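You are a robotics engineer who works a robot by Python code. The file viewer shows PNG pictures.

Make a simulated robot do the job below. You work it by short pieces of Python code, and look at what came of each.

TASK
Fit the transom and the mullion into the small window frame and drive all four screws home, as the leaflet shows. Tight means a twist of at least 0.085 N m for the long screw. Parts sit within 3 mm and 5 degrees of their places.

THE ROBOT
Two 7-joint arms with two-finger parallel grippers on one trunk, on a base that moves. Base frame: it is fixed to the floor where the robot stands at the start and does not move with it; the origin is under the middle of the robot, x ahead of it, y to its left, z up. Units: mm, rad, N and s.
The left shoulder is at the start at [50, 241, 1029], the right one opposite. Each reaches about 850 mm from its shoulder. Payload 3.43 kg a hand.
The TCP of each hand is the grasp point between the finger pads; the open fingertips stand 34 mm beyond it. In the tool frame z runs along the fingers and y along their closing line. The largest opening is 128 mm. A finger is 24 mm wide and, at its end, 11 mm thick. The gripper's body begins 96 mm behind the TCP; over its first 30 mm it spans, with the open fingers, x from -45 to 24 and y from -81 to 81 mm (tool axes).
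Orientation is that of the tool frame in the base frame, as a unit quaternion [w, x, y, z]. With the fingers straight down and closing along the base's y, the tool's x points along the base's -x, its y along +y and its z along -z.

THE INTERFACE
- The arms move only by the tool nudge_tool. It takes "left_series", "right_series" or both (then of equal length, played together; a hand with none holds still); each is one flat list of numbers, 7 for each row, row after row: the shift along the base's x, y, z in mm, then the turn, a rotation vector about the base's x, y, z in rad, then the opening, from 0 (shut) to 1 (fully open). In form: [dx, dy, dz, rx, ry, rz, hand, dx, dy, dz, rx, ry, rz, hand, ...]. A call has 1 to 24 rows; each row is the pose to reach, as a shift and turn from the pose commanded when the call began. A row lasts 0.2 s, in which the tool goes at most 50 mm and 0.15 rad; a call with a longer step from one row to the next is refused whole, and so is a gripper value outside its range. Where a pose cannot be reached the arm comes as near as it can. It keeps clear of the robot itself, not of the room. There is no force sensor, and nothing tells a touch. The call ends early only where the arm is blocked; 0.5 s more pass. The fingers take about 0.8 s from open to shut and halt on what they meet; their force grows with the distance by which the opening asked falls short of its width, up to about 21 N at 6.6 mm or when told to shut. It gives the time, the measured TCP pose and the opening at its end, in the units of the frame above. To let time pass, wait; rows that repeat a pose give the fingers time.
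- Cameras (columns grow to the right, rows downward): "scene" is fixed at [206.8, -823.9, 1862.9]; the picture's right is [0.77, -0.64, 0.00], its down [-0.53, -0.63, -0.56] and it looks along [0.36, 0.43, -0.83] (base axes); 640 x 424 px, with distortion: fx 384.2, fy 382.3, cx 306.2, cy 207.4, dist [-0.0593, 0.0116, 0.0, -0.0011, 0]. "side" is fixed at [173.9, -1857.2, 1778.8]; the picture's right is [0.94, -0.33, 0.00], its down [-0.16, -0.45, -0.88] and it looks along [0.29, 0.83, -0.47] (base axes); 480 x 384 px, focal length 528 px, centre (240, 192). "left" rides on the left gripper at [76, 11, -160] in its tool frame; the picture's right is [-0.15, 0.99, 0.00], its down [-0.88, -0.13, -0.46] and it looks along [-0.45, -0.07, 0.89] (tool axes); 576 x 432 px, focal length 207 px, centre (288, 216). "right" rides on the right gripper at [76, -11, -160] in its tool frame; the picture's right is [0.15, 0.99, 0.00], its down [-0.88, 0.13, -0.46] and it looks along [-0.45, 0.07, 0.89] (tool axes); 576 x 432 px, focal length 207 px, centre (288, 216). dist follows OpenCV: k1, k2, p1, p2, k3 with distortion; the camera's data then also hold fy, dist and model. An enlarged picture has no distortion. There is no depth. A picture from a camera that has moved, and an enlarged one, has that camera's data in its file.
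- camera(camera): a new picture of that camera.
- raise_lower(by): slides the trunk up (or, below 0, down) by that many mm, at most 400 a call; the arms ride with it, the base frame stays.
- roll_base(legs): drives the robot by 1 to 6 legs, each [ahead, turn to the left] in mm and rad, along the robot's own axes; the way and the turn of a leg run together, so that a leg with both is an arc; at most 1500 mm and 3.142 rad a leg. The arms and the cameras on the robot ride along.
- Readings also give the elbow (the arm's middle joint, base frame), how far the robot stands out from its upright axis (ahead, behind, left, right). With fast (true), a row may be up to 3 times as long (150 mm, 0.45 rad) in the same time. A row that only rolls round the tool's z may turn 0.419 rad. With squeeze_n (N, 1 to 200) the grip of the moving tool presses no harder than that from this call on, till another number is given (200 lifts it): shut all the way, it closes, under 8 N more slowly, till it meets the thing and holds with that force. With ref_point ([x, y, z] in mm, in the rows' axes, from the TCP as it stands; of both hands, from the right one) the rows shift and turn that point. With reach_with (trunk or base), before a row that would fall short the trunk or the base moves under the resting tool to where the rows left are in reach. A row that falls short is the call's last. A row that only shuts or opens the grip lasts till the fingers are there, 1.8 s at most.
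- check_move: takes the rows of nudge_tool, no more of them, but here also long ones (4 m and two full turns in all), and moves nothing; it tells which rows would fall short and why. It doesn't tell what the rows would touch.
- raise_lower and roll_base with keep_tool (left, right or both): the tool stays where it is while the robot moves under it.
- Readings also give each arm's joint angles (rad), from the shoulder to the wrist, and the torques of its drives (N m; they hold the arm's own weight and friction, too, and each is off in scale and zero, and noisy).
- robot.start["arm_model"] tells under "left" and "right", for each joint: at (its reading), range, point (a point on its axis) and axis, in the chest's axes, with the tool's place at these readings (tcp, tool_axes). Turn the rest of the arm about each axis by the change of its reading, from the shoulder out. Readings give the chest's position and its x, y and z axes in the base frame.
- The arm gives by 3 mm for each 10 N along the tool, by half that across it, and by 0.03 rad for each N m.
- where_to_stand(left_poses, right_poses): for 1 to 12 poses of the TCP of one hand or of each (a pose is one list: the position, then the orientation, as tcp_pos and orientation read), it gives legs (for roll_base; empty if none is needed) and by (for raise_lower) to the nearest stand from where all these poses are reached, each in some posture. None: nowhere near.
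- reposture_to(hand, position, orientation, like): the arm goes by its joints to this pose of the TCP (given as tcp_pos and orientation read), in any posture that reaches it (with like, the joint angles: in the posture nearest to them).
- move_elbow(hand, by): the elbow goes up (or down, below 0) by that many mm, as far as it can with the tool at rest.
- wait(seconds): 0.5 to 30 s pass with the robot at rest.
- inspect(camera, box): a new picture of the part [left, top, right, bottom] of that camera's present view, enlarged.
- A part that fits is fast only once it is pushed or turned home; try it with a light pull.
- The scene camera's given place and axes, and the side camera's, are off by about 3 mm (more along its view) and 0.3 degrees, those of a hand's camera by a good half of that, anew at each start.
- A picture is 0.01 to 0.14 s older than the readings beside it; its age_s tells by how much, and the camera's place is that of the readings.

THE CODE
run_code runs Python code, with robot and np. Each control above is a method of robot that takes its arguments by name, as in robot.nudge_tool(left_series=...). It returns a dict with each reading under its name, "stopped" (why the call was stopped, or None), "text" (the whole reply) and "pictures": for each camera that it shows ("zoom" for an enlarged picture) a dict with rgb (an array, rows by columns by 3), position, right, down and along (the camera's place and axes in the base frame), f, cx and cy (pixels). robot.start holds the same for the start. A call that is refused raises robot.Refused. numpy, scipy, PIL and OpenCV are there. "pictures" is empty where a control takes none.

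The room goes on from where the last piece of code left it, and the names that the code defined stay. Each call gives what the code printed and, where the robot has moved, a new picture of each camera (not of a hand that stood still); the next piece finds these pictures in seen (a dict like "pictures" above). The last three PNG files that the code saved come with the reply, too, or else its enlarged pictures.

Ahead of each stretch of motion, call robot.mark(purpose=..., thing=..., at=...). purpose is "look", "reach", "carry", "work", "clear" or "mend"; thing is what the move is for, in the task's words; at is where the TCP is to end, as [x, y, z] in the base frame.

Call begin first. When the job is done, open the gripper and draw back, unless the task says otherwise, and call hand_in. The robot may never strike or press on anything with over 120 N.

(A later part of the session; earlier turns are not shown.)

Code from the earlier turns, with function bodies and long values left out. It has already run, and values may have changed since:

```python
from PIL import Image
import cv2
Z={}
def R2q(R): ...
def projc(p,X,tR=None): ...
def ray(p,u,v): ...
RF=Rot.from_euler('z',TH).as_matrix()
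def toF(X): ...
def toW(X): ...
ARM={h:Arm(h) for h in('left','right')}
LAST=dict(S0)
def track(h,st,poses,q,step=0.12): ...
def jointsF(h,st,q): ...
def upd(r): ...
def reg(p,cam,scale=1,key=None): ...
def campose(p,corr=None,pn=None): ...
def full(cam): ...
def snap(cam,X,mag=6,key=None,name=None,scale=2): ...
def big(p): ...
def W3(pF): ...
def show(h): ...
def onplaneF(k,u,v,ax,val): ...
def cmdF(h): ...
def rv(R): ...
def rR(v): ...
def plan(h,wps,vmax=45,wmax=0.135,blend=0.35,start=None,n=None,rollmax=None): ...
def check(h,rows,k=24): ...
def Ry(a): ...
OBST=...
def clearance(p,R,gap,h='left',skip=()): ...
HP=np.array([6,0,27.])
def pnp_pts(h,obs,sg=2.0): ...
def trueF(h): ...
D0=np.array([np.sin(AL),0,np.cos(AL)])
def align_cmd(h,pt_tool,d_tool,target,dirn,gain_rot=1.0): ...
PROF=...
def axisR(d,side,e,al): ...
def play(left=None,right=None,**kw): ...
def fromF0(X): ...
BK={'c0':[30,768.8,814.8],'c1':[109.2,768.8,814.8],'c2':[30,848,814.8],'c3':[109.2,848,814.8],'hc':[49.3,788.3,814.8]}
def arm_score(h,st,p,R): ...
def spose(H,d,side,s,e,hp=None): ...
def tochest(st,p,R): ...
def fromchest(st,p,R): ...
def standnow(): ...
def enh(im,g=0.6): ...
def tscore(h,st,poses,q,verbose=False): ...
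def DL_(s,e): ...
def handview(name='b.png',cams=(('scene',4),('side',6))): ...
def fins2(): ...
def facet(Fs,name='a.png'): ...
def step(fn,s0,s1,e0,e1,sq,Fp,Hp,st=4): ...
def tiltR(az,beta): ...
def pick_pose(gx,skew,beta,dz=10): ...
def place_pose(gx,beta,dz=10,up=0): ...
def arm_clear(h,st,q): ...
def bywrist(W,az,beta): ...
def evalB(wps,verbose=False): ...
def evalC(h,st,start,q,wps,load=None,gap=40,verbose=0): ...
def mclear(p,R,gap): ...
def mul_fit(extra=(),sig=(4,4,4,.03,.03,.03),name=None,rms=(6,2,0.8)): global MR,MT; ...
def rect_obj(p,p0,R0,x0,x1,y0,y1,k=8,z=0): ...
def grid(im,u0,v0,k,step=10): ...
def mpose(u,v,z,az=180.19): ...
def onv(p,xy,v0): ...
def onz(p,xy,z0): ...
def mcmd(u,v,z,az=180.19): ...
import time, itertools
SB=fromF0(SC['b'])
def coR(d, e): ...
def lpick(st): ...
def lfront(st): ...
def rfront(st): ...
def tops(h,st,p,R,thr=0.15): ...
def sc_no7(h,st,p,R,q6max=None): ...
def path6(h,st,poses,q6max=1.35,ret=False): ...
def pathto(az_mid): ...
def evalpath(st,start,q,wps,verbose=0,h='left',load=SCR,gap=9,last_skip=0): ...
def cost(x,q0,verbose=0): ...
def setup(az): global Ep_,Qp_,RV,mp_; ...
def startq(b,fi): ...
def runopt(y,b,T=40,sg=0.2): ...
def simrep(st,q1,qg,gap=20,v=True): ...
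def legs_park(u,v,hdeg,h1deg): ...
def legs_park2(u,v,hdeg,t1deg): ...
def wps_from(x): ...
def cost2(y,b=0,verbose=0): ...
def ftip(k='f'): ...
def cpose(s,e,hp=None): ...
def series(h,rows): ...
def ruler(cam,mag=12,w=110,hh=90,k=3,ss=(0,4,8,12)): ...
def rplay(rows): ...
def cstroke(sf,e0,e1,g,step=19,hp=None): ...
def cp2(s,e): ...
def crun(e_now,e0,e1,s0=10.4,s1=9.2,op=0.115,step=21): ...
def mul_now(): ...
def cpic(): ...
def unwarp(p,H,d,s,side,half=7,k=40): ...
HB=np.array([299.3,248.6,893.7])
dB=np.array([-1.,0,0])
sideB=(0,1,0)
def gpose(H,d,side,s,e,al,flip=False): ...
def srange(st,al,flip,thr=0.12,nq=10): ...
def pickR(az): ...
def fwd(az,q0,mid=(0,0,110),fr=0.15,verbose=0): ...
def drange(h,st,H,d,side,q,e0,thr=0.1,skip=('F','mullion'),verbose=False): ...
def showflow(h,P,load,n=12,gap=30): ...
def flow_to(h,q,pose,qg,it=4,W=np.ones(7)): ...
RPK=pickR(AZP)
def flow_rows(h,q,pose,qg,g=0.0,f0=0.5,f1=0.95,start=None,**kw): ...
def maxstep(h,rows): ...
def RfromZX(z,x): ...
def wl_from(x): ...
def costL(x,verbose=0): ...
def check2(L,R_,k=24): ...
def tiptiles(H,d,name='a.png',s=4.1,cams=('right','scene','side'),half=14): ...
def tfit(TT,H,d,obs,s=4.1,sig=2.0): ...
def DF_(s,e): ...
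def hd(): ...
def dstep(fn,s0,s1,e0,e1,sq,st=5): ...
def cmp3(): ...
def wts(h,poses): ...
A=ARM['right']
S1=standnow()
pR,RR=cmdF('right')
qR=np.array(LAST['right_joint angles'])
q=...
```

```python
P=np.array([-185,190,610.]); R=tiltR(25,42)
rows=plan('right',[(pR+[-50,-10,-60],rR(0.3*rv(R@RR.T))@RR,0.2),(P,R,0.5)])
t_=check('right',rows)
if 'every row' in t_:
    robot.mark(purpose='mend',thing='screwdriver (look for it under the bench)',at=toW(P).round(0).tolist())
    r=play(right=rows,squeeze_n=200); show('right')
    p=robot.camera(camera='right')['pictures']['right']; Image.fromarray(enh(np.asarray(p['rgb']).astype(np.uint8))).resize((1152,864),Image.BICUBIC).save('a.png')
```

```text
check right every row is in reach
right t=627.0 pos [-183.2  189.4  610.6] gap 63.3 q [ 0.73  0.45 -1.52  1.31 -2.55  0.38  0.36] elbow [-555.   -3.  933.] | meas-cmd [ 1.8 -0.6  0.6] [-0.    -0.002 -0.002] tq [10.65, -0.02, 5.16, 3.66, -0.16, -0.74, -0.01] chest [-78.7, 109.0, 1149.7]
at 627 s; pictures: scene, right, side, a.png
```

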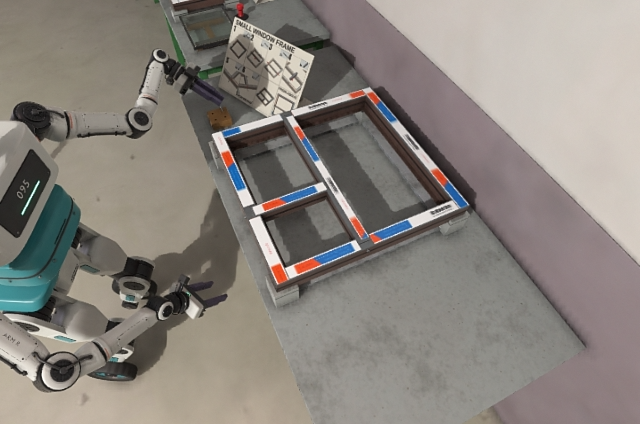

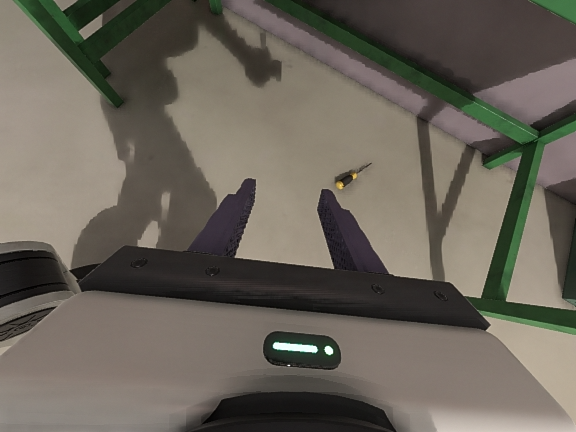

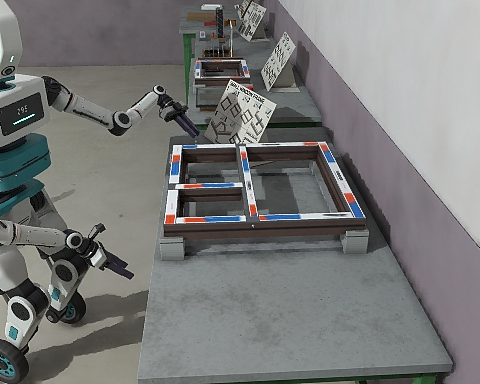

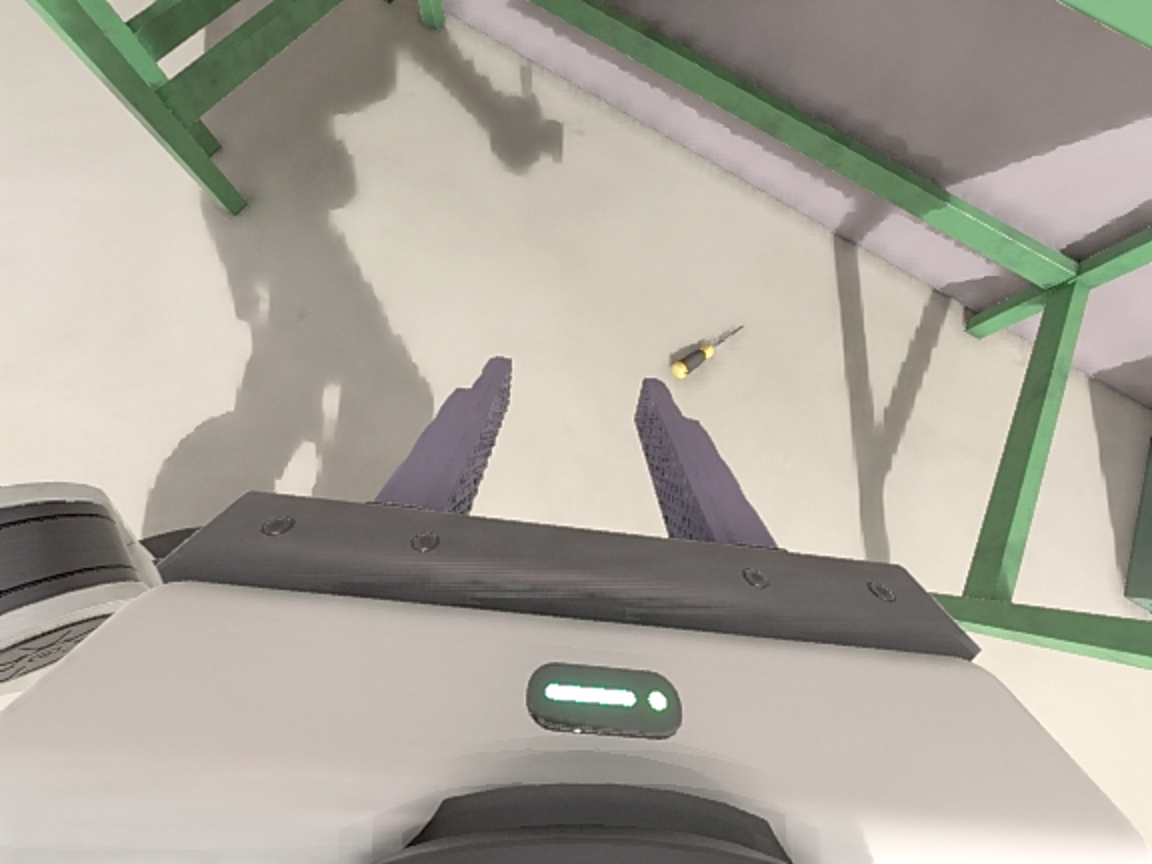

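```python
f=full('right'); Z['fr']=f
def onfloor(k,u,v,z): return onplaneF(k,u,v,2,z)
print(f.get('scale'))
sc=f.get('scale',1)
for nm,(x,y),z in [('butt',(338,187),15),('ferrule',(357,173.5),15),('tip',(372,163),3),('legFL',(119,105),0),('legBR',(485,165),0),('legBL',(216,13),0),('wall',(420,118),0)]:
    print(nm,onfloor('fr',x*sc,y*sc,z))
Xd=onfloor('fr',352*sc,177*sc,15)
p=snap('right',toW(Xd),5,key='dz',name='a.png')
```

```text
1
butt [193.28 104.15  15.  ]
ferrule [293.09  63.58  15.  ]
tip [384.96  27.19   3.  ]
legFL [   9.19 1051.1     0.  ]
legBR [ 691.86 -438.17    0.  ]
legBL [ 684.97 1061.79    0.  ]
wall [745.4  -72.41   0.  ]
at 627 s; pictures: a.png
```

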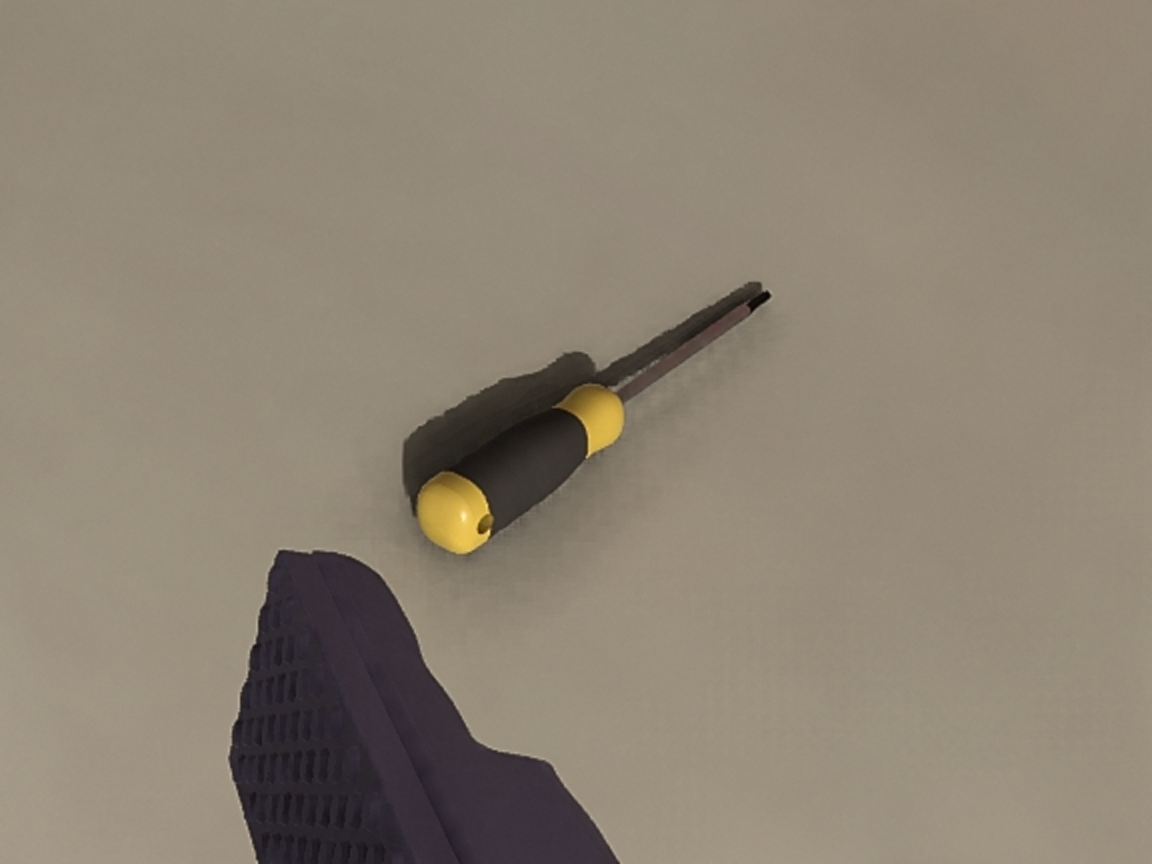

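```python
S1=standnow()
for h in('left','right'):
    print(h,jointsF(h,S1,np.array(LAST[h+'_joint angles'])).round(0).tolist())
JL=jointsF('left',S1,np.array(LAST['left_joint angles']))
def armpic(cam,J,mag,name):
    c=(J[1]*0.6+J[3]*0.4); p=snap(cam,toW(c),mag,key='arm'+cam); im=enh(big(p)).copy(); t,R=campose(p); a=(J[3]-J[1]); a/=np.linalg.norm(a); n=np.cross(a,c-toF(t)); n/=np.linalg.norm(n)
    for s in range(-50,320,50):
        for r_ in(-60,-50,-40,0,40,50,60):
            b=projc(p,toW(J[1]+a*s+n*r_)); cv2.circle(im,(int(round(b[0])),int(round(b[1]))),2,(255,0,0) if r_==0 else (0,255,0),-1)
    Image.fromarray(im).save(name)
armpic('scene',JL,3.5,'a.png'); armpic('side',JL,4.5,'b.png')
```

```text
left [[-499.0, 560.0, 1150.0], [-471.0, 618.0, 1150.0], [-398.0, 637.0, 1096.0], [-224.0, 700.0, 980.0], [-169.0, 781.0, 984.0], [-79.0, 960.0, 1022.0], [-44.0, 932.0, 991.0]]
right [[-649.0, 240.0, 1150.0], [-677.0, 182.0, 1150.0], [-644.0, 122.0, 1087.0], [-554.0, -6.0, 935.0], [-479.0, 25.0, 880.0], [-327.0, 124.0, 787.0], [-294.0, 140.0, 746.0]]
at 627 s; pictures: a.png, b.png
```

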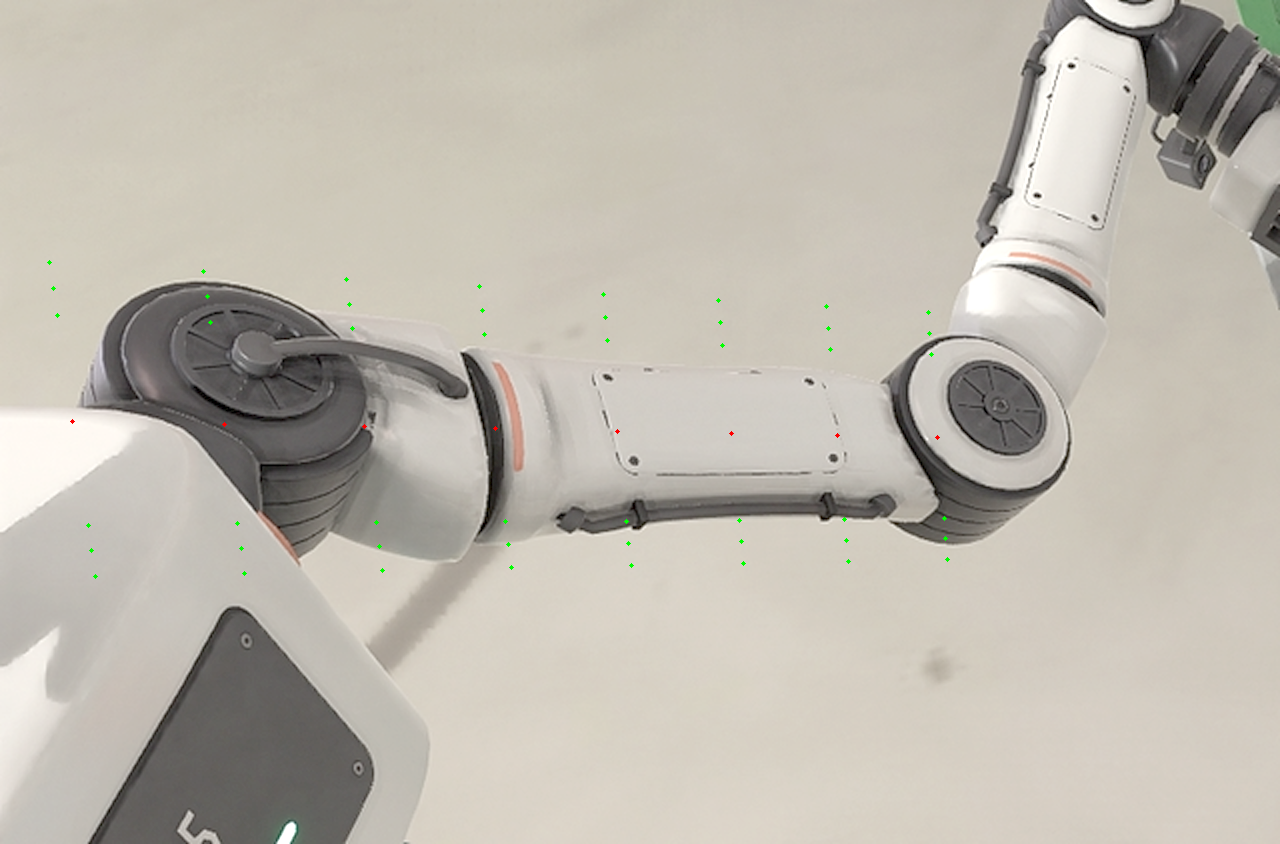

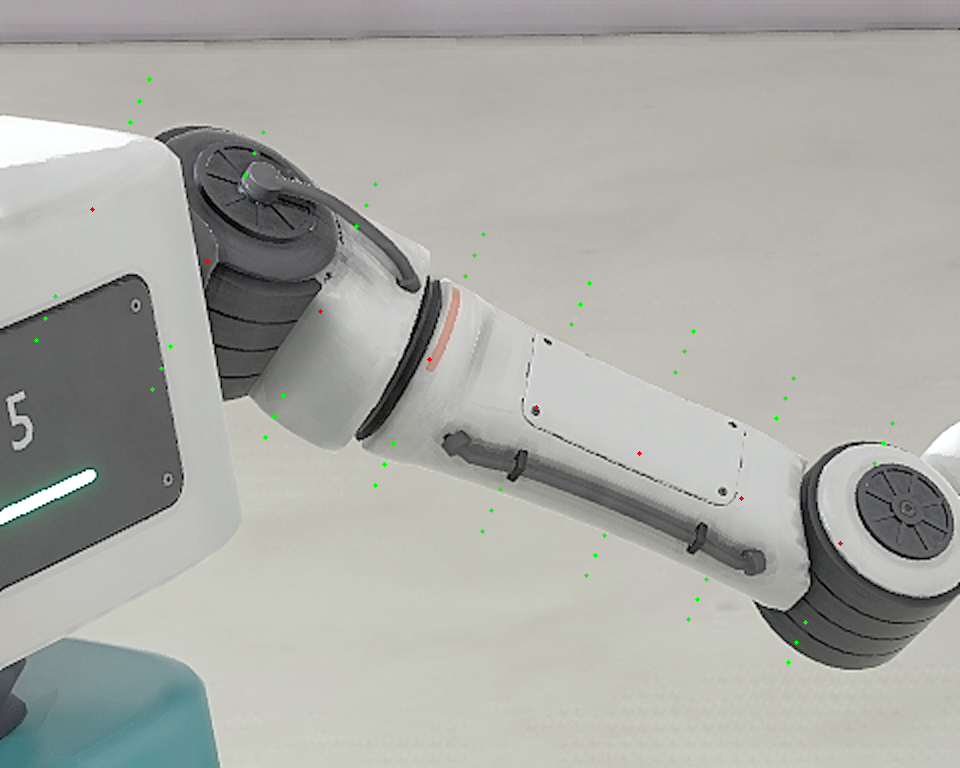

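```python
p=snap('side',toW([-10,-490,740]),5,key='edge'); im=enh(big(p)).copy()
for X in [(-40,-490,780),(-40,-490,760),(-40,-490,740),(-40,-490,700),(0,-490,740),(0,-450,700),(-20,-470,700)]:
    b=projc(p,toW(X)); print(X,b.round(0)); cv2.drawMarker(im,(int(round(b[0])),int(round(b[1]))),(255,0,0),cv2.MARKER_CROSS,9,1)
Image.fromarray(im).save('a.png')
p=reg(robot.inspect(camera='right',box=[432,0,576,108])['pictures']['zoom'],'right',2,'apr'); Image.fromarray(enh(big(p))).save('b.png')
print([k for k in Z.keys()][-30:])
```

```text
(-40, -490, 780) [344. 708.]
(-40, -490, 760) [352. 767.]
(-40, -490, 740) [359. 825.]
(-40, -490, 700) [374. 938.]
(0, -490, 740) [524. 816.]
(0, -450, 700) [548. 801.]
(-20, -470, 700) [462. 868.]
['z838', 'z839', 'z840', 'z841', 'z842', 'z843', 'z844', 'z845', 'z846', 'z847', 'z848', 'z849', 'z850', 'z851', 'z852', 'z853', 'z854', 'z855', 'z856', 'z857', 'z858', 'z859', 'z860', 'z861', 'fr', 'dz', 'armscene', 'armside', 'edge', 'apr']
at 627 s; pictures: a.png, b.png
```

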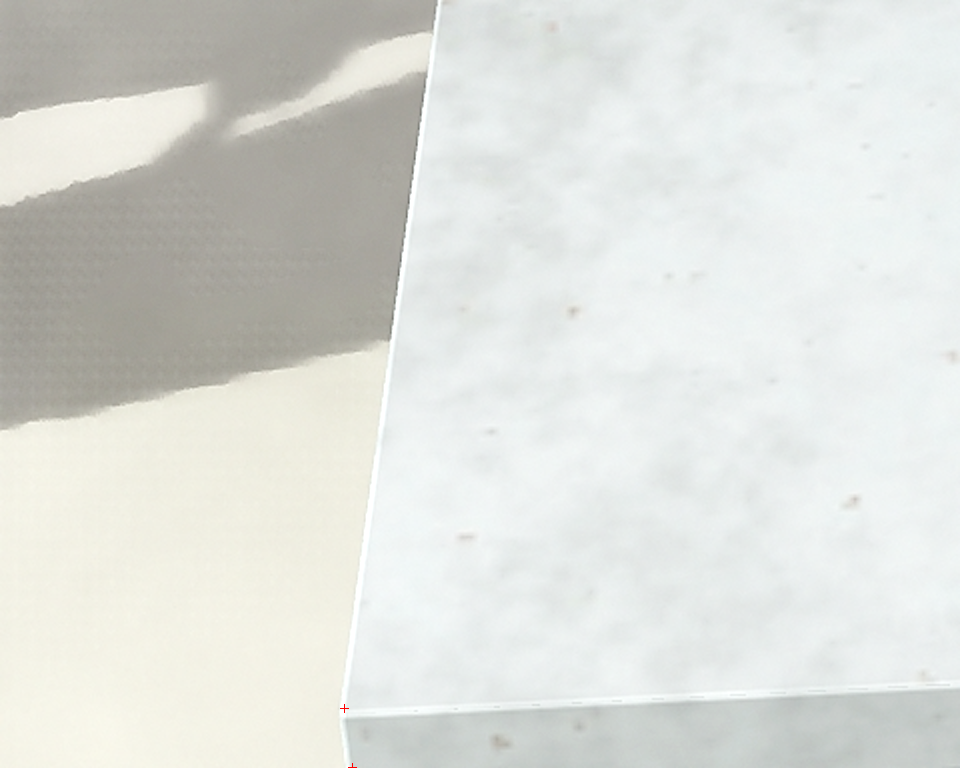

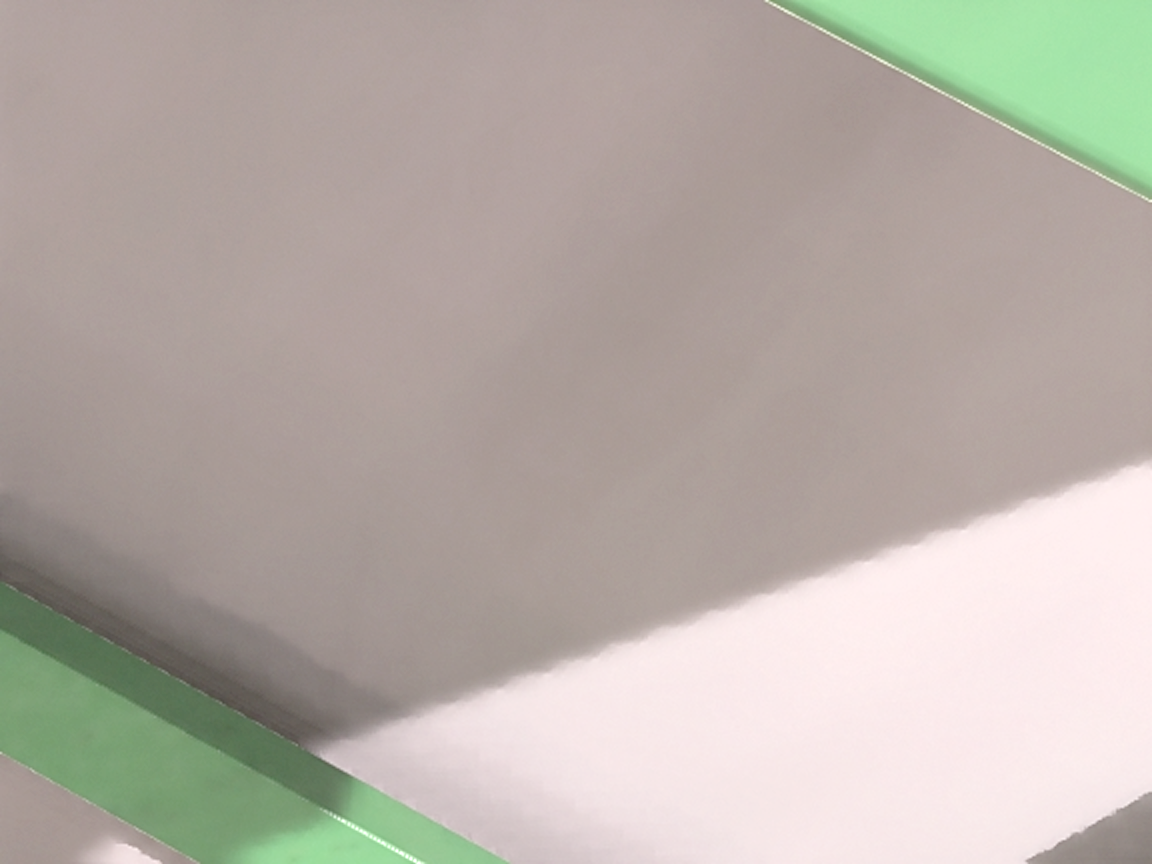

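```python
hits=[]
for k,p in Z.items():
    if p.get('cam') in('left','right'):
        t,R=campose(p); tF=toF(t)
        if tF[0]<-80 and tF[2]<1000:
            for v in(0,150,300,450):
                X=toW([-10,v,700]); d=(X-t)@R
                if d[2]>50:
                    b=projc(p,X)/p.get('scale',1)
                    if 20<b[0]<556 and 20<b[1]<250: hits.append((k,p['cam'],round(p['f']),tF.round(0).tolist(),v)); break
print(len(hits)); print(hits[-30:])
```

```text
14
[('z74', 'left', 207, [-111.0, 891.0, 912.0], 0), ('z80', 'left', 207, [-109.0, 891.0, 884.0], 0), ('z214', 'left', 207, [-111.0, 932.0, 914.0], 0), ('z215', 'left', 207, [-107.0, 934.0, 885.0], 0), ('z766', 'left', 207, [-197.0, 178.0, 862.0], 300), ('z772', 'left', 207, [-193.0, 178.0, 920.0], 150), ('z784', 'left', 207, [-192.0, 184.0, 932.0], 150), ('z790', 'left', 207, [-194.0, 182.0, 856.0], 300), ('z792', 'left', 207, [-193.0, 186.0, 933.0], 150), ('z830', 'right', 207, [-165.0, 72.0, 985.0], 150), ('z833', 'right', 207, [-165.0, 51.0, 869.0], 300), ('z850', 'right', 207, [-163.0, 60.0, 957.0], 300), ('z853', 'right', 207, [-162.0, 52.0, 927.0], 300), ('z856', 'right', 207, [-163.0, 56.0, 845.0], 300)]
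at 627 s; pictures: none, as the robot has not moved
```

```python
for k,nm in(('z766','a.png'),('z856','b.png')):
    p=Z[k]; im=cv2.resize(enh(np.asarray(p['rgb']).astype(np.uint8)),None,fx=2,fy=2,interpolation=cv2.INTER_CUBIC)
    for (u,z),col in(((-40,780),(255,0,0)),((-40,750),(255,255,0)),((-10,690),(0,0,255))):
        a=np.array([projc(p,toW([u,v,z]))*2+0.5 for v in np.arange(200,900,50)])
        for b in a: cv2.circle(im,(int(round(b[0])),int(round(b[1]))),2,col,-1)
    Image.fromarray(im).save(nm)
```

```text
at 627 s; pictures: a.png, b.png
```

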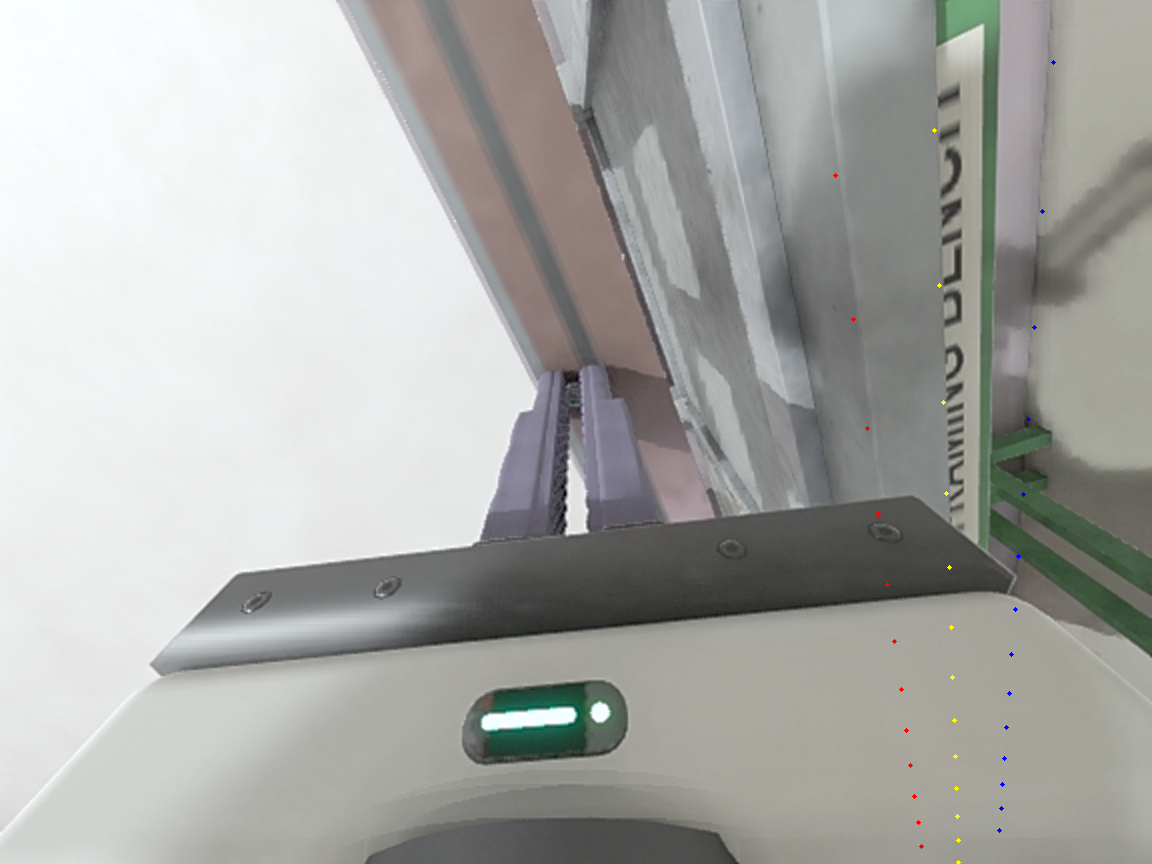

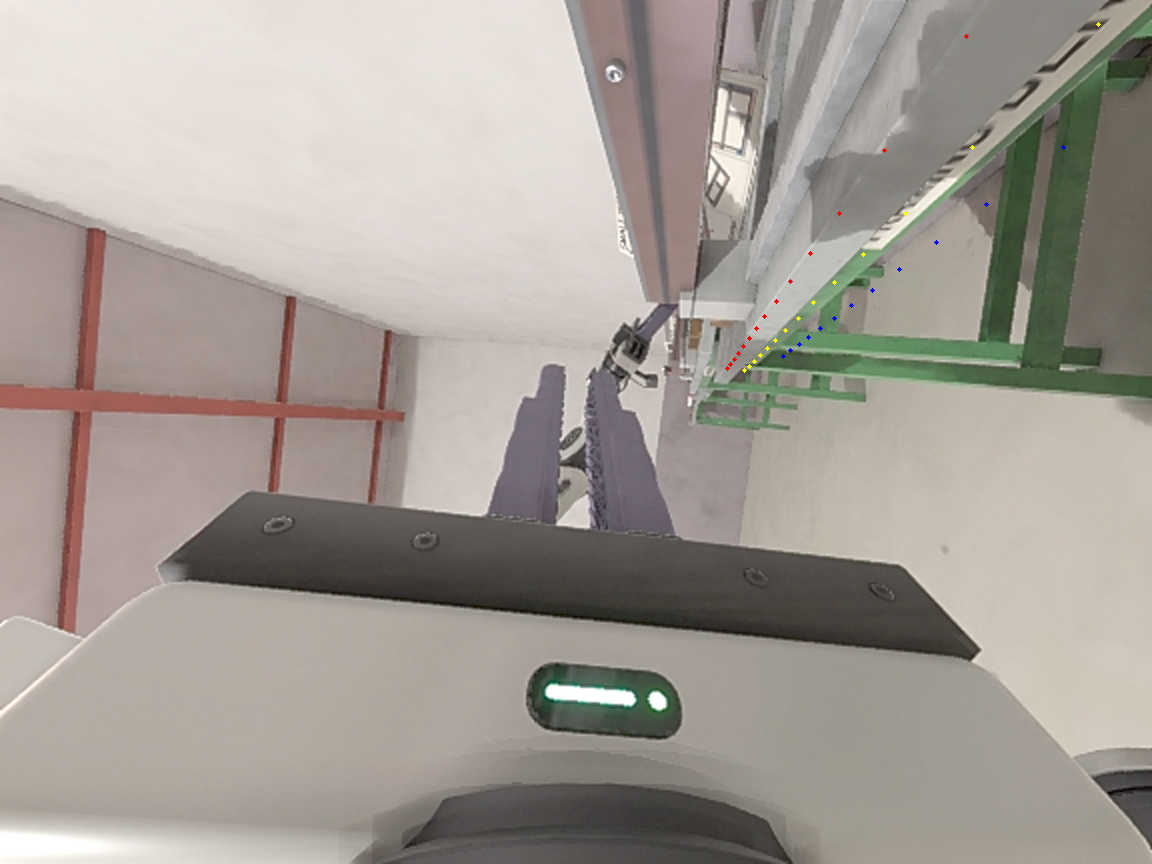

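```python
def line_uz(obs):
    A=[];b=[]
    for k,x,y in obs:
        o,d=ray(k,x,y); o=toF(o); d=d@RF; n=np.array([d[2],-d[0]]); n/=np.linalg.norm(n); A.append(n); b.append(n@o[[0,2]])
    X=np.linalg.lstsq(np.array(A),np.array(b),rcond=None)[0]; return X.round(1),(np.array(A)@X-b).round(1)
print('apron bottom',line_uz([('z766',499.5,5),('z766',494,270),('apr',765,0),('apr',1150,200),('z856',575,6),('z856',445,126)]))
print('top bottom',line_uz([('z766',468,5),('z766',473,245),('z856',552,2),('z856',431,122)]))
for nm,(x,y),z in [('butt centre',(448,517),14.5),('cap/grip',(472,502),14.5),('ferrule end',(612,406),11.5),('tip',(771,293),3)]:
    print(nm,onplaneF('dz',x,y,2,z))
print(PROF)
```

```text
apron bottom (array([  2.7, 699.1]), array([-1.6, -2.3,  0. ,  0.1,  4.2, -0.4]))
top bottom (array([ 83.5, 661.9]), array([-2.1, -0. , -0.7,  2.8]))
butt centre [201.95 103.4   14.5 ]
cap/grip [213.59  97.92  14.5 ]
ferrule end [288.62  66.56  11.5 ]
tip [384.2   28.85   3.  ]
[(0, 0.5), (4, 2.5), (50, 2.6), (100, 2.6), (104, 10), (110, 13.5), (126, 12.3), (150, 15.3), (165, 16.3), (194, 16.5), (201, 14.5), (205, 9)]
at 627 s; pictures: none, as the robot has not moved
```

```python
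def gdpose(H,d,side,s,e,L,al,gz=20.,cone=0.):
    al_=np.radians(al); R=axisR(d,side,np.radians(e),al_); a=np.array([np.sin(al_),0,np.cos(al_)]); tip=np.array([0,0,gz])+L*a
    R=R@Ry(-np.radians(cone))
    return H-np.array(d)*s-R@tip,R
def brange(h,st,L,al,cone,thr=0.1):
    Es=np.arange(10,171,10); P=[gdpose(HB,dB,sideB,1,e,L,al,cone=cone) for e in Es]
    ok=[min(clearance(p,R,30,h))[0]>12 for p,R in P]; best=(0,); rg=ARM[h].rg
    o=arm_score(h,st,*P[8])
    if o is None: return best
    Q,m,E=o
    for b,i in [(b,i) for b in range(4) for i in range(0,72,4) if m[b,i]>0.1]:
        ext=[]
        for seq in(range(8,17),range(8,-1,-1)):
            tr=track(h,st,[P[k] for k in seq],Q[b,i].copy()); last=8
            for k,(q,e) in zip(seq,tr):
                if e>3e-3 or not ok[k] or np.minimum(q-rg[:,0],rg[:,1]-q).min()<thr or q[3]<0.35 or abs(q[5])<0.25 or arm_clear(h,st,q)[0]<20: break
                last=k
            ext.append(int(Es[last]))
        if ext[0]-ext[1]>best[0]: best=(ext[0]-ext[1],ext[1],ext[0],Q[b,i].round(2),E[i].round(0))
    return best
p,R=gdpose(HB,dB,sideB,1,90,155,68,cone=5); print((p-236*R[:,2]).round(0)); p,R=gdpose(HB,dB,sideB,1,90,155,68,cone=0); print((p-236*R[:,2]).round(0))
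t0=time.time()
for L,al,cone in((155,66,0),(155,70,5),(150,75,5)):
    for h,st in [('left',(-256,250,-78,1145)),('left',(-256,250,-78,1225)),('left',(-256,190,-65,1225)),('right',(-256,250,78,1145)),('right',(-256,250,78,1225))]:
        print(L,al,cone,h,st[1:],*brange(h,st,L,al,cone))
print(time.time()-t0)
```

```text
[ 530.  249. 1152.]
[ 551.  249. 1131.]
155 66 0 left (250, -78, 1145) 80 50 130 [ 2.14  1.    1.91  0.88 -2.5  -1.61 -0.28] [ 282.  178. 1221.]
155 66 0 left (250, -78, 1225) 60 60 120 [ 1.86  1.09  2.19  0.8  -2.47 -1.5  -0.25] [ 293.  185. 1251.]
155 66 0 left (190, -65, 1225) 60 60 120 [ 1.44  0.78  1.89  0.73 -1.83 -1.74 -0.38] [ 280.  159. 1191.]
155 66 0 right (250, 78, 1145) 90 50 140 [ 2.14  1.    1.91  0.88 -2.5  -1.61 -0.28] [ 283.  320. 1221.]
155 66 0 right (250, 78, 1225) 60 60 120 [ 1.41  0.97  1.93  0.8  -1.83 -1.73 -0.41] [ 283.  347. 1193.]
155 70 5 left (250, -78, 1145) 110 30 140 [ 1.99  0.8   1.7   1.17 -2.16 -1.53 -0.5 ] [ 259.  119. 1226.]
155 70 5 left (250, -78, 1225) 100 40 140 [ 2.08  0.93  1.99  1.14 -2.41 -1.26 -0.37] [ 276.  155. 1301.]
155 70 5 left (190, -65, 1225) 90 40 130 [ 1.96  0.75  2.14  1.09 -2.41 -1.28 -0.37] [ 272.  157. 1296.]
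155 70 5 right (250, 78, 1145) 110 40 150 [ 2.    0.8   1.7   1.17 -2.16 -1.53 -0.51] [ 260.  380. 1226.]
155 70 5 right (250, 78, 1225) 100 40 140 [ 1.81  0.86  1.91  1.14 -2.09 -1.41 -0.5 ] [ 271.  376. 1262.]
150 75 5 left (250, -78, 1145) 120 20 140 [ 2.02  0.71  1.68  1.33 -2.11 -1.42 -0.58] [ 245.  100. 1238.]
150 75 5 left (250, -78, 1225) 120 30 150 [ 2.13  0.85  1.95  1.31 -2.34 -1.12 -0.45] [ 265.  141. 1320.]
150 75 5 left (190, -65, 1225) 120 30 150 [ 2.02  0.68  2.1   1.27 -2.35 -1.13 -0.45] [ 261.  142. 1316.]
150 75 5 right (250, 78, 1145) 120 40 160 [ 2.02  0.72  1.68  1.33 -2.11 -1.42 -0.58] [ 246.  398. 1238.]
150 75 5 right (250, 78, 1225) 120 30 150 [ 1.57  0.73  1.79  1.31 -1.74 -1.5  -0.66] [ 252.  416. 1220.]
41.75407934188843
at 627 s; pictures: none, as the robot has not moved
```

```python
S2=(-258,250,-77,1145); S1=standnow(); show('left')
p=snap('left',toW([72,810,815]),3.5,key='blk')
marks=[(fromF0(v),(0,255,0)) for v in BK.values()]+[(SB,(255,0,0)),(fromF0([49.3,828.1,814.8]),(0,255,0)),(fromF0([89.2,788.3,814.8]),(0,255,0))]
im=enh(big(p)).copy()
for X,c in marks:
    a=projc(p,toW(X)); cv2.drawMarker(im,(int(round(a[0])),int(round(a[1]))),c,cv2.MARKER_CROSS,15,1); print(np.round(X,1),a.round(1))
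Image.fromarray(im).save('a.png')
rr=srange(S2,55,False,0.12); print(rr); QH=rr[3].astype(float)
pre=spose(HB,dB,sideB,68,90); upB=(pre[0]+[-10,0,85],pre[1])
CAR=tochest(S2,*upB); carry=fromchest(S1,*CAR); print(carry[0].round(0),carry[1][:,2].round(2))
```

```text
left t=627.0 pos [ 72.7 840.8 886.8] gap 19.5 q [ 0.83  0.55  1.4   1.14  0.24 -1.84 -1.53] elbow [-226.  699.  978.] | meas-cmd [-1.4  0.3  0.8] [-0.001 -0.004 -0.001] tq [9.36, 8.92, -3.14, 4.89, 0.98, -0.04, 0.12] chest [-78.7, 109.0, 1149.7]
[ 29.7 769.6 814.8] [148.4 469.2]
[108.9 769.6 814.8] [597.9 580.6]
[ 29.7 848.8 814.8] [482.6 163.7]
[108.9 848.8 814.8] [951.4 390.8]
[ 49.  789.1 814.8] [349.4 449.1]
[ 88.8 829.  837.6] [773.5 563.2]
[ 49.  828.9 814.8] [521.3 316.7]
[ 88.9 789.1 814.8] [577.4 514.6]
(110, 30, 140, array([ 2.21,  0.72,  1.88,  1.48, -2.55, -1.49, -0.44]), array([ 242.,  129., 1271.]))
[-223.  922. 1004.] [-0.36 -0.45 -0.82]
at 627 s; pictures: a.png
```

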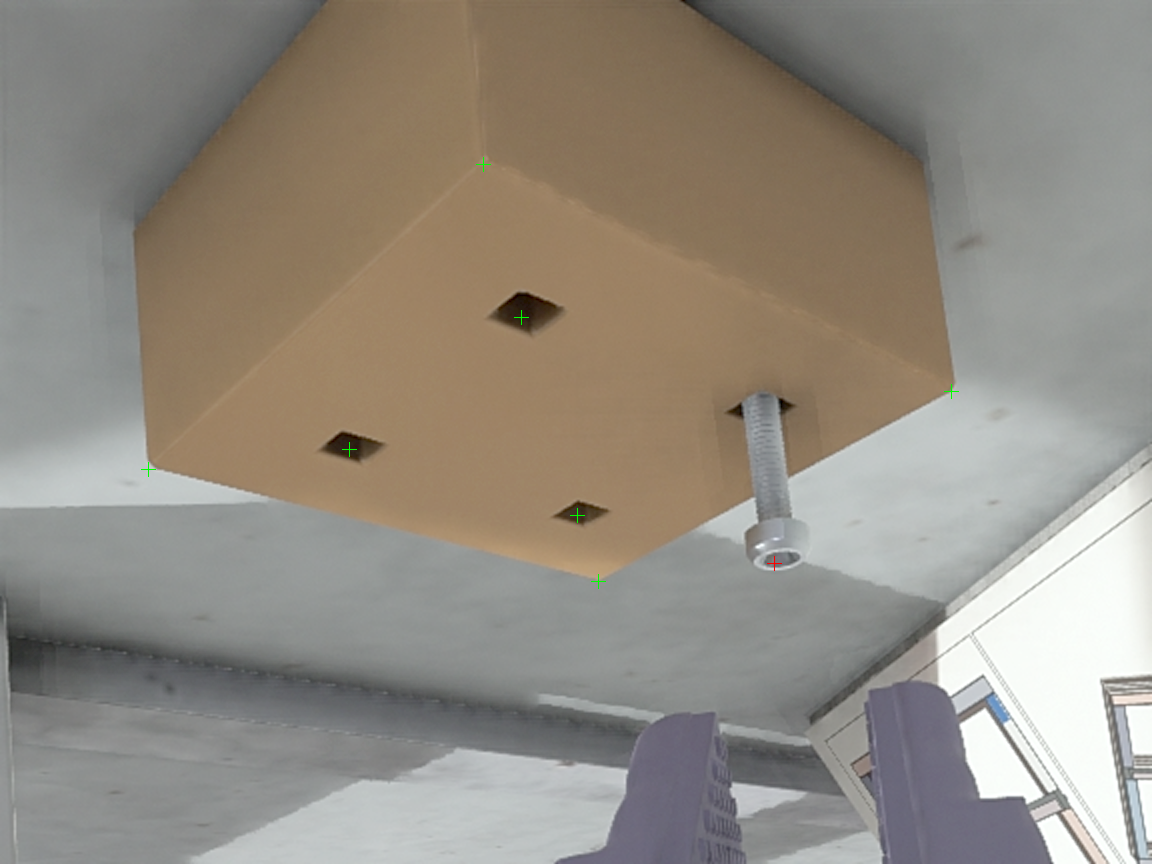

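```python
obs=[('blk',149,466,fromF0(BK['c0'])),('blk',599,579,fromF0(BK['c1'])),('blk',486,160,fromF0(BK['c2'])),('blk',955,388,fromF0(BK['c3'])),('blk',352,446,fromF0(BK['hc'])),('blk',778,558,SB),('blk',526,313,fromF0([49.3,828.1,814.8])),('blk',581,513,fromF0([89.2,788.3,814.8]))]
pnp_pts('left',obs)
G0=align_cmd('left',HP,D0,SB-[0,0,2],np.array([0,0,-1.])); print(G0[0].round(2),rv(G0[1]@RPK.T).round(4))
qL=np.array(LAST['left_joint angles']); LIFT=(G0[0]+[0,0,75],G0[1])
Qk,mk,Ek=arm_score('left',S1,*LIFT)
for i in range(2,32,3):
    if mk[0,i]<0.05: print(i,'x',Qk[0,i].round(2)); continue
    for fr,dz in((0.5,40),):
        mid=(0.5*(LIFT[0]+carry[0])+[60,0,dz],rR(fr*0.7*rv(carry[1]@RPK.T))@RPK)
        m,q,B,cl=evalpath(S1,LIFT,Qk[0,i].copy(),[mid,carry],load=None)
        a=(0,0,None) if q is None else tscore('left',S2,[(upB[0]+(pre[0]-upB[0])*f,pre[1]) for f in(.33,.66,1)]+[spose(HB,dB,sideB,s,90) for s in(50,30,6.4)],q)
        print(i,Qk[0,i].round(2),Ek[i].round(0),m,None if q is None else q.round(2),None if a[2] is None else a[2].round(2),cl)
```

```text
res [ 1.5  0.3  1.2 -0.5  0.6 -1.1  0.  -0.2 -0.   0.2 -1.   2.5 -1.3  0.  -1.1 -0.9] pn [-0.228 -0.635  0.16  -0.    -0.     0.   ]
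true [ 72.39 841.13 886.38] true-meas [-0.26  0.3  -0.42] true-cmd [-1.7   0.59  0.38] [ 0.    -0.005 -0.001]
[ 75.8  839.95 855.63] [-0.     0.005 -0.   ]
2 [ 2.29  0.92  2.34  1.18 -1.78 -1.13 -2.19] [-234.  788. 1257.] 0.11 [ 2.07  0.74  1.64  1.17 -2.37 -1.89 -0.52] [ 1.96  0.67  1.82  1.48 -2.32 -1.63 -0.6 ] ((67.2, 'sb'), (157, 'body'))
5 [ 2.13  0.82  2.25  1.18 -1.56 -1.28 -2.21] [-210.  757. 1245.] 0.06 [ 1.97  0.74  1.59  1.17 -2.28 -1.95 -0.58] [ 1.85  0.65  1.78  1.48 -2.23 -1.7  -0.66] ((67.2, 'sb'), (156, 'body'))
8 [ 1.96  0.74  2.15  1.18 -1.35 -1.42 -2.19] [-191.  730. 1223.] 0.03 [ 1.92  0.74  1.57  1.17 -2.24 -1.98 -0.6 ] [ 1.8   0.64  1.77  1.48 -2.18 -1.74 -0.69] ((67.2, 'sb'), (155, 'body'))
11 [ 1.8   0.66  2.03  1.18 -1.13 -1.56 -2.14] [-177.  706. 1194.] 0.03 [ 1.92  0.74  1.57  1.17 -2.24 -1.98 -0.6 ] [ 1.8   0.64  1.77  1.48 -2.18 -1.74 -0.69] ((67.2, 'sb'), (156, 'body'))
14 [ 1.64  0.61  1.91  1.18 -0.91 -1.69 -2.07] [-169.  688. 1159.] 0.03 [ 1.92  0.74  1.57  1.17 -2.24 -1.98 -0.6 ] [ 1.8   0.64  1.77  1.48 -2.18 -1.74 -0.69] ((67.2, 'sb'), (158, 'body'))
17 [ 1.47  0.57  1.78  1.18 -0.68 -1.8  -1.96] [-168.  678. 1121.] 0.03 [ 1.92  0.74  1.57  1.17 -2.24 -1.98 -0.6 ] [ 1.8   0.64  1.77  1.48 -2.18 -1.74 -0.69] ((67.2, 'sb'), (159, 'body'))
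20 [ 1.3   0.55  1.65  1.18 -0.43 -1.87 -1.83] [-174.  675. 1081.] 0.03 [ 1.92  0.74  1.57  1.17 -2.24 -1.98 -0.6 ] [ 1.8   0.64  1.77  1.48 -2.18 -1.74 -0.69] ((67.2, 'sb'), (159, 'body'))
23 [ 1.14  0.55  1.52  1.18 -0.17 -1.92 -1.68] [-186.  680. 1043.] 0.03 [ 1.92  0.74  1.57  1.17 -2.24 -1.98 -0.6 ] [ 1.8   0.64  1.77  1.48 -2.18 -1.74 -0.69] ((67.2, 'sb'), (159, 'body'))
26 [ 0.97  0.56  1.39  1.18  0.1  -1.92 -1.52] [-204.  693. 1010.] -9 None None None
29 [ 0.8   0.6   1.26  1.18  0.37 -1.89 -1.37] [-227.  713.  983.] -9 None None None
at 627 s; pictures: none, as the robot has not moved
```

```python
rows=plan('left',[(*G0,0.16)],vmax=12)+[(*G0,0.0)]
robot.mark(purpose='reach',thing='back screw in the block',at=toW(G0[0]).round(0).tolist())
r=play(left=rows,squeeze_n=200); show('left')
p=snap('left',toW(SB-[0,0,8]),6,name='a.png'); p=snap('side',toW(SB),10,name='b.png')
```

```text
left t=628.9 pos [ 76.5 838.8 855.7] gap 8.0 q [ 0.78  0.55  1.43  1.07  0.26 -1.78 -1.57] elbow [-229.  700.  970.] | meas-cmd [ 0.7 -1.2  0.1] [ 0.005 -0.001 -0.001] tq [9.43, 9.43, -3.02, 4.84, 0.98, -0.08, 0.1] chest [-78.6, 109.0, 1149.7]
at 629 s; pictures: scene, left, side, a.png, b.png
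```

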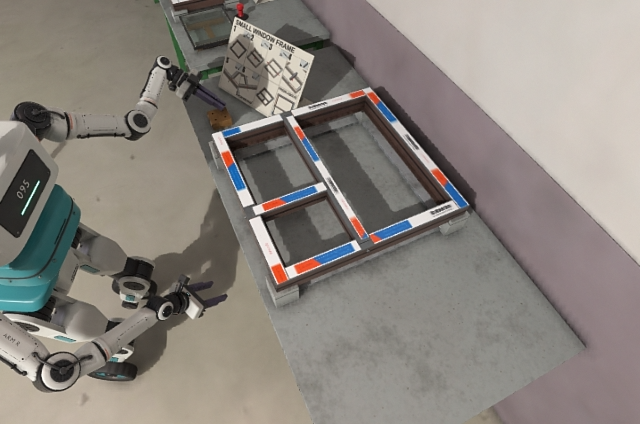

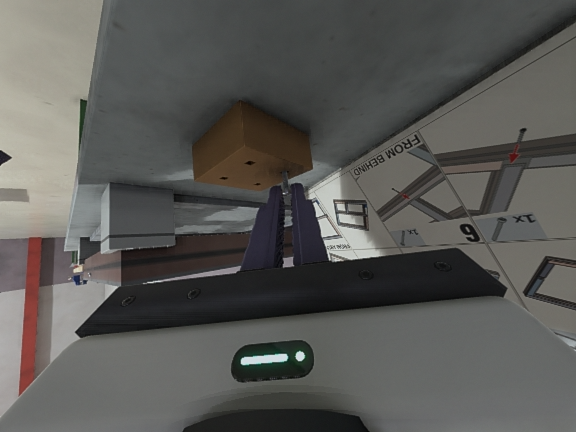

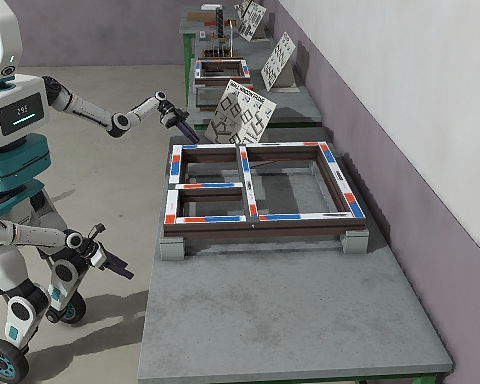

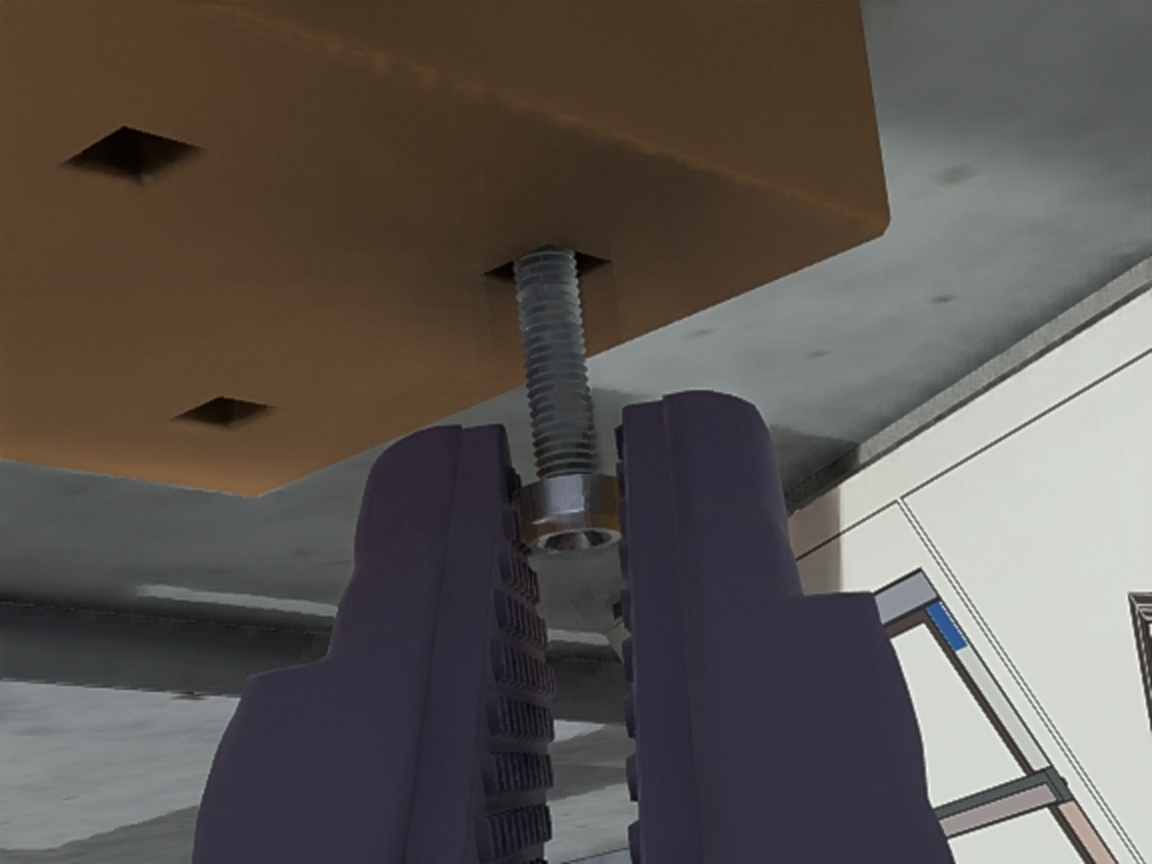

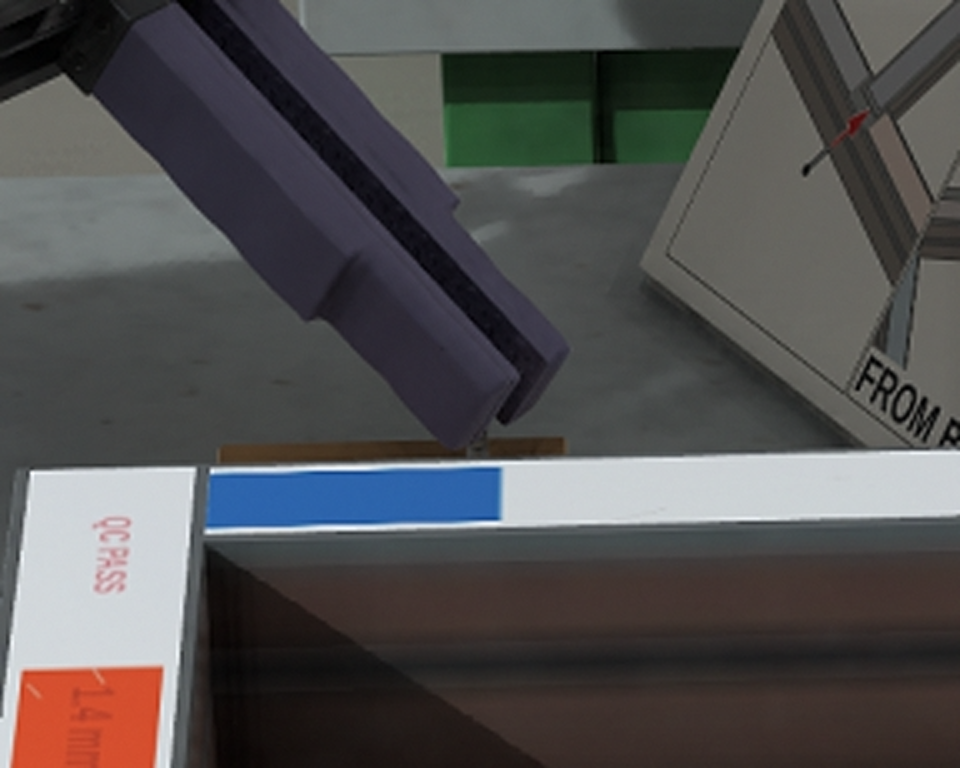

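```python
pc,Rc=cmdF('left'); LIFT=(pc+[0,0,72],Rc)
rows=[(pc+[0,0,z],Rc,0.0) for z in(5,16,32,50,65,72)]
t_=check('left',rows)
if 'every row' in t_:
    robot.mark(purpose='carry',thing='back screw',at=toW(spose(HB,dB,sideB,12,90)[0]).round(0).tolist())
    r=play(left=rows); OBST.pop('sb')
    r=upd(robot.move_elbow(hand='left',by=290)); print([l for l in r['text'].split('\n') if 'elbow' in l or 'short' in l]); show('left')
    t,R=trueF('left'); p=snap('left',toW(t+R@(HP+D0*25)),4,name='a.png')
```

```text
check left every row is in reach
['left_elbow: [424.9, 242.8, 1130.1]', 'right_elbow: [-127.1, -319.2, 934.3]']
left t=632.8 pos [ 75.7 839.8 927.1] gap 8.0 q [ 1.51  0.58  1.83  1.18 -0.75 -1.76 -2.01] elbow [-169.  684. 1130.] | meas-cmd [-0.1 -0.1 -0.5] [ 0.005 -0.001 -0.001] tq [10.27, 0.54, -4.69, -0.28, 0.94, -0.45, 0.14] chest [-78.9, 107.7, 1150.6]
at 633 s; pictures: scene, left, side, a.png
```

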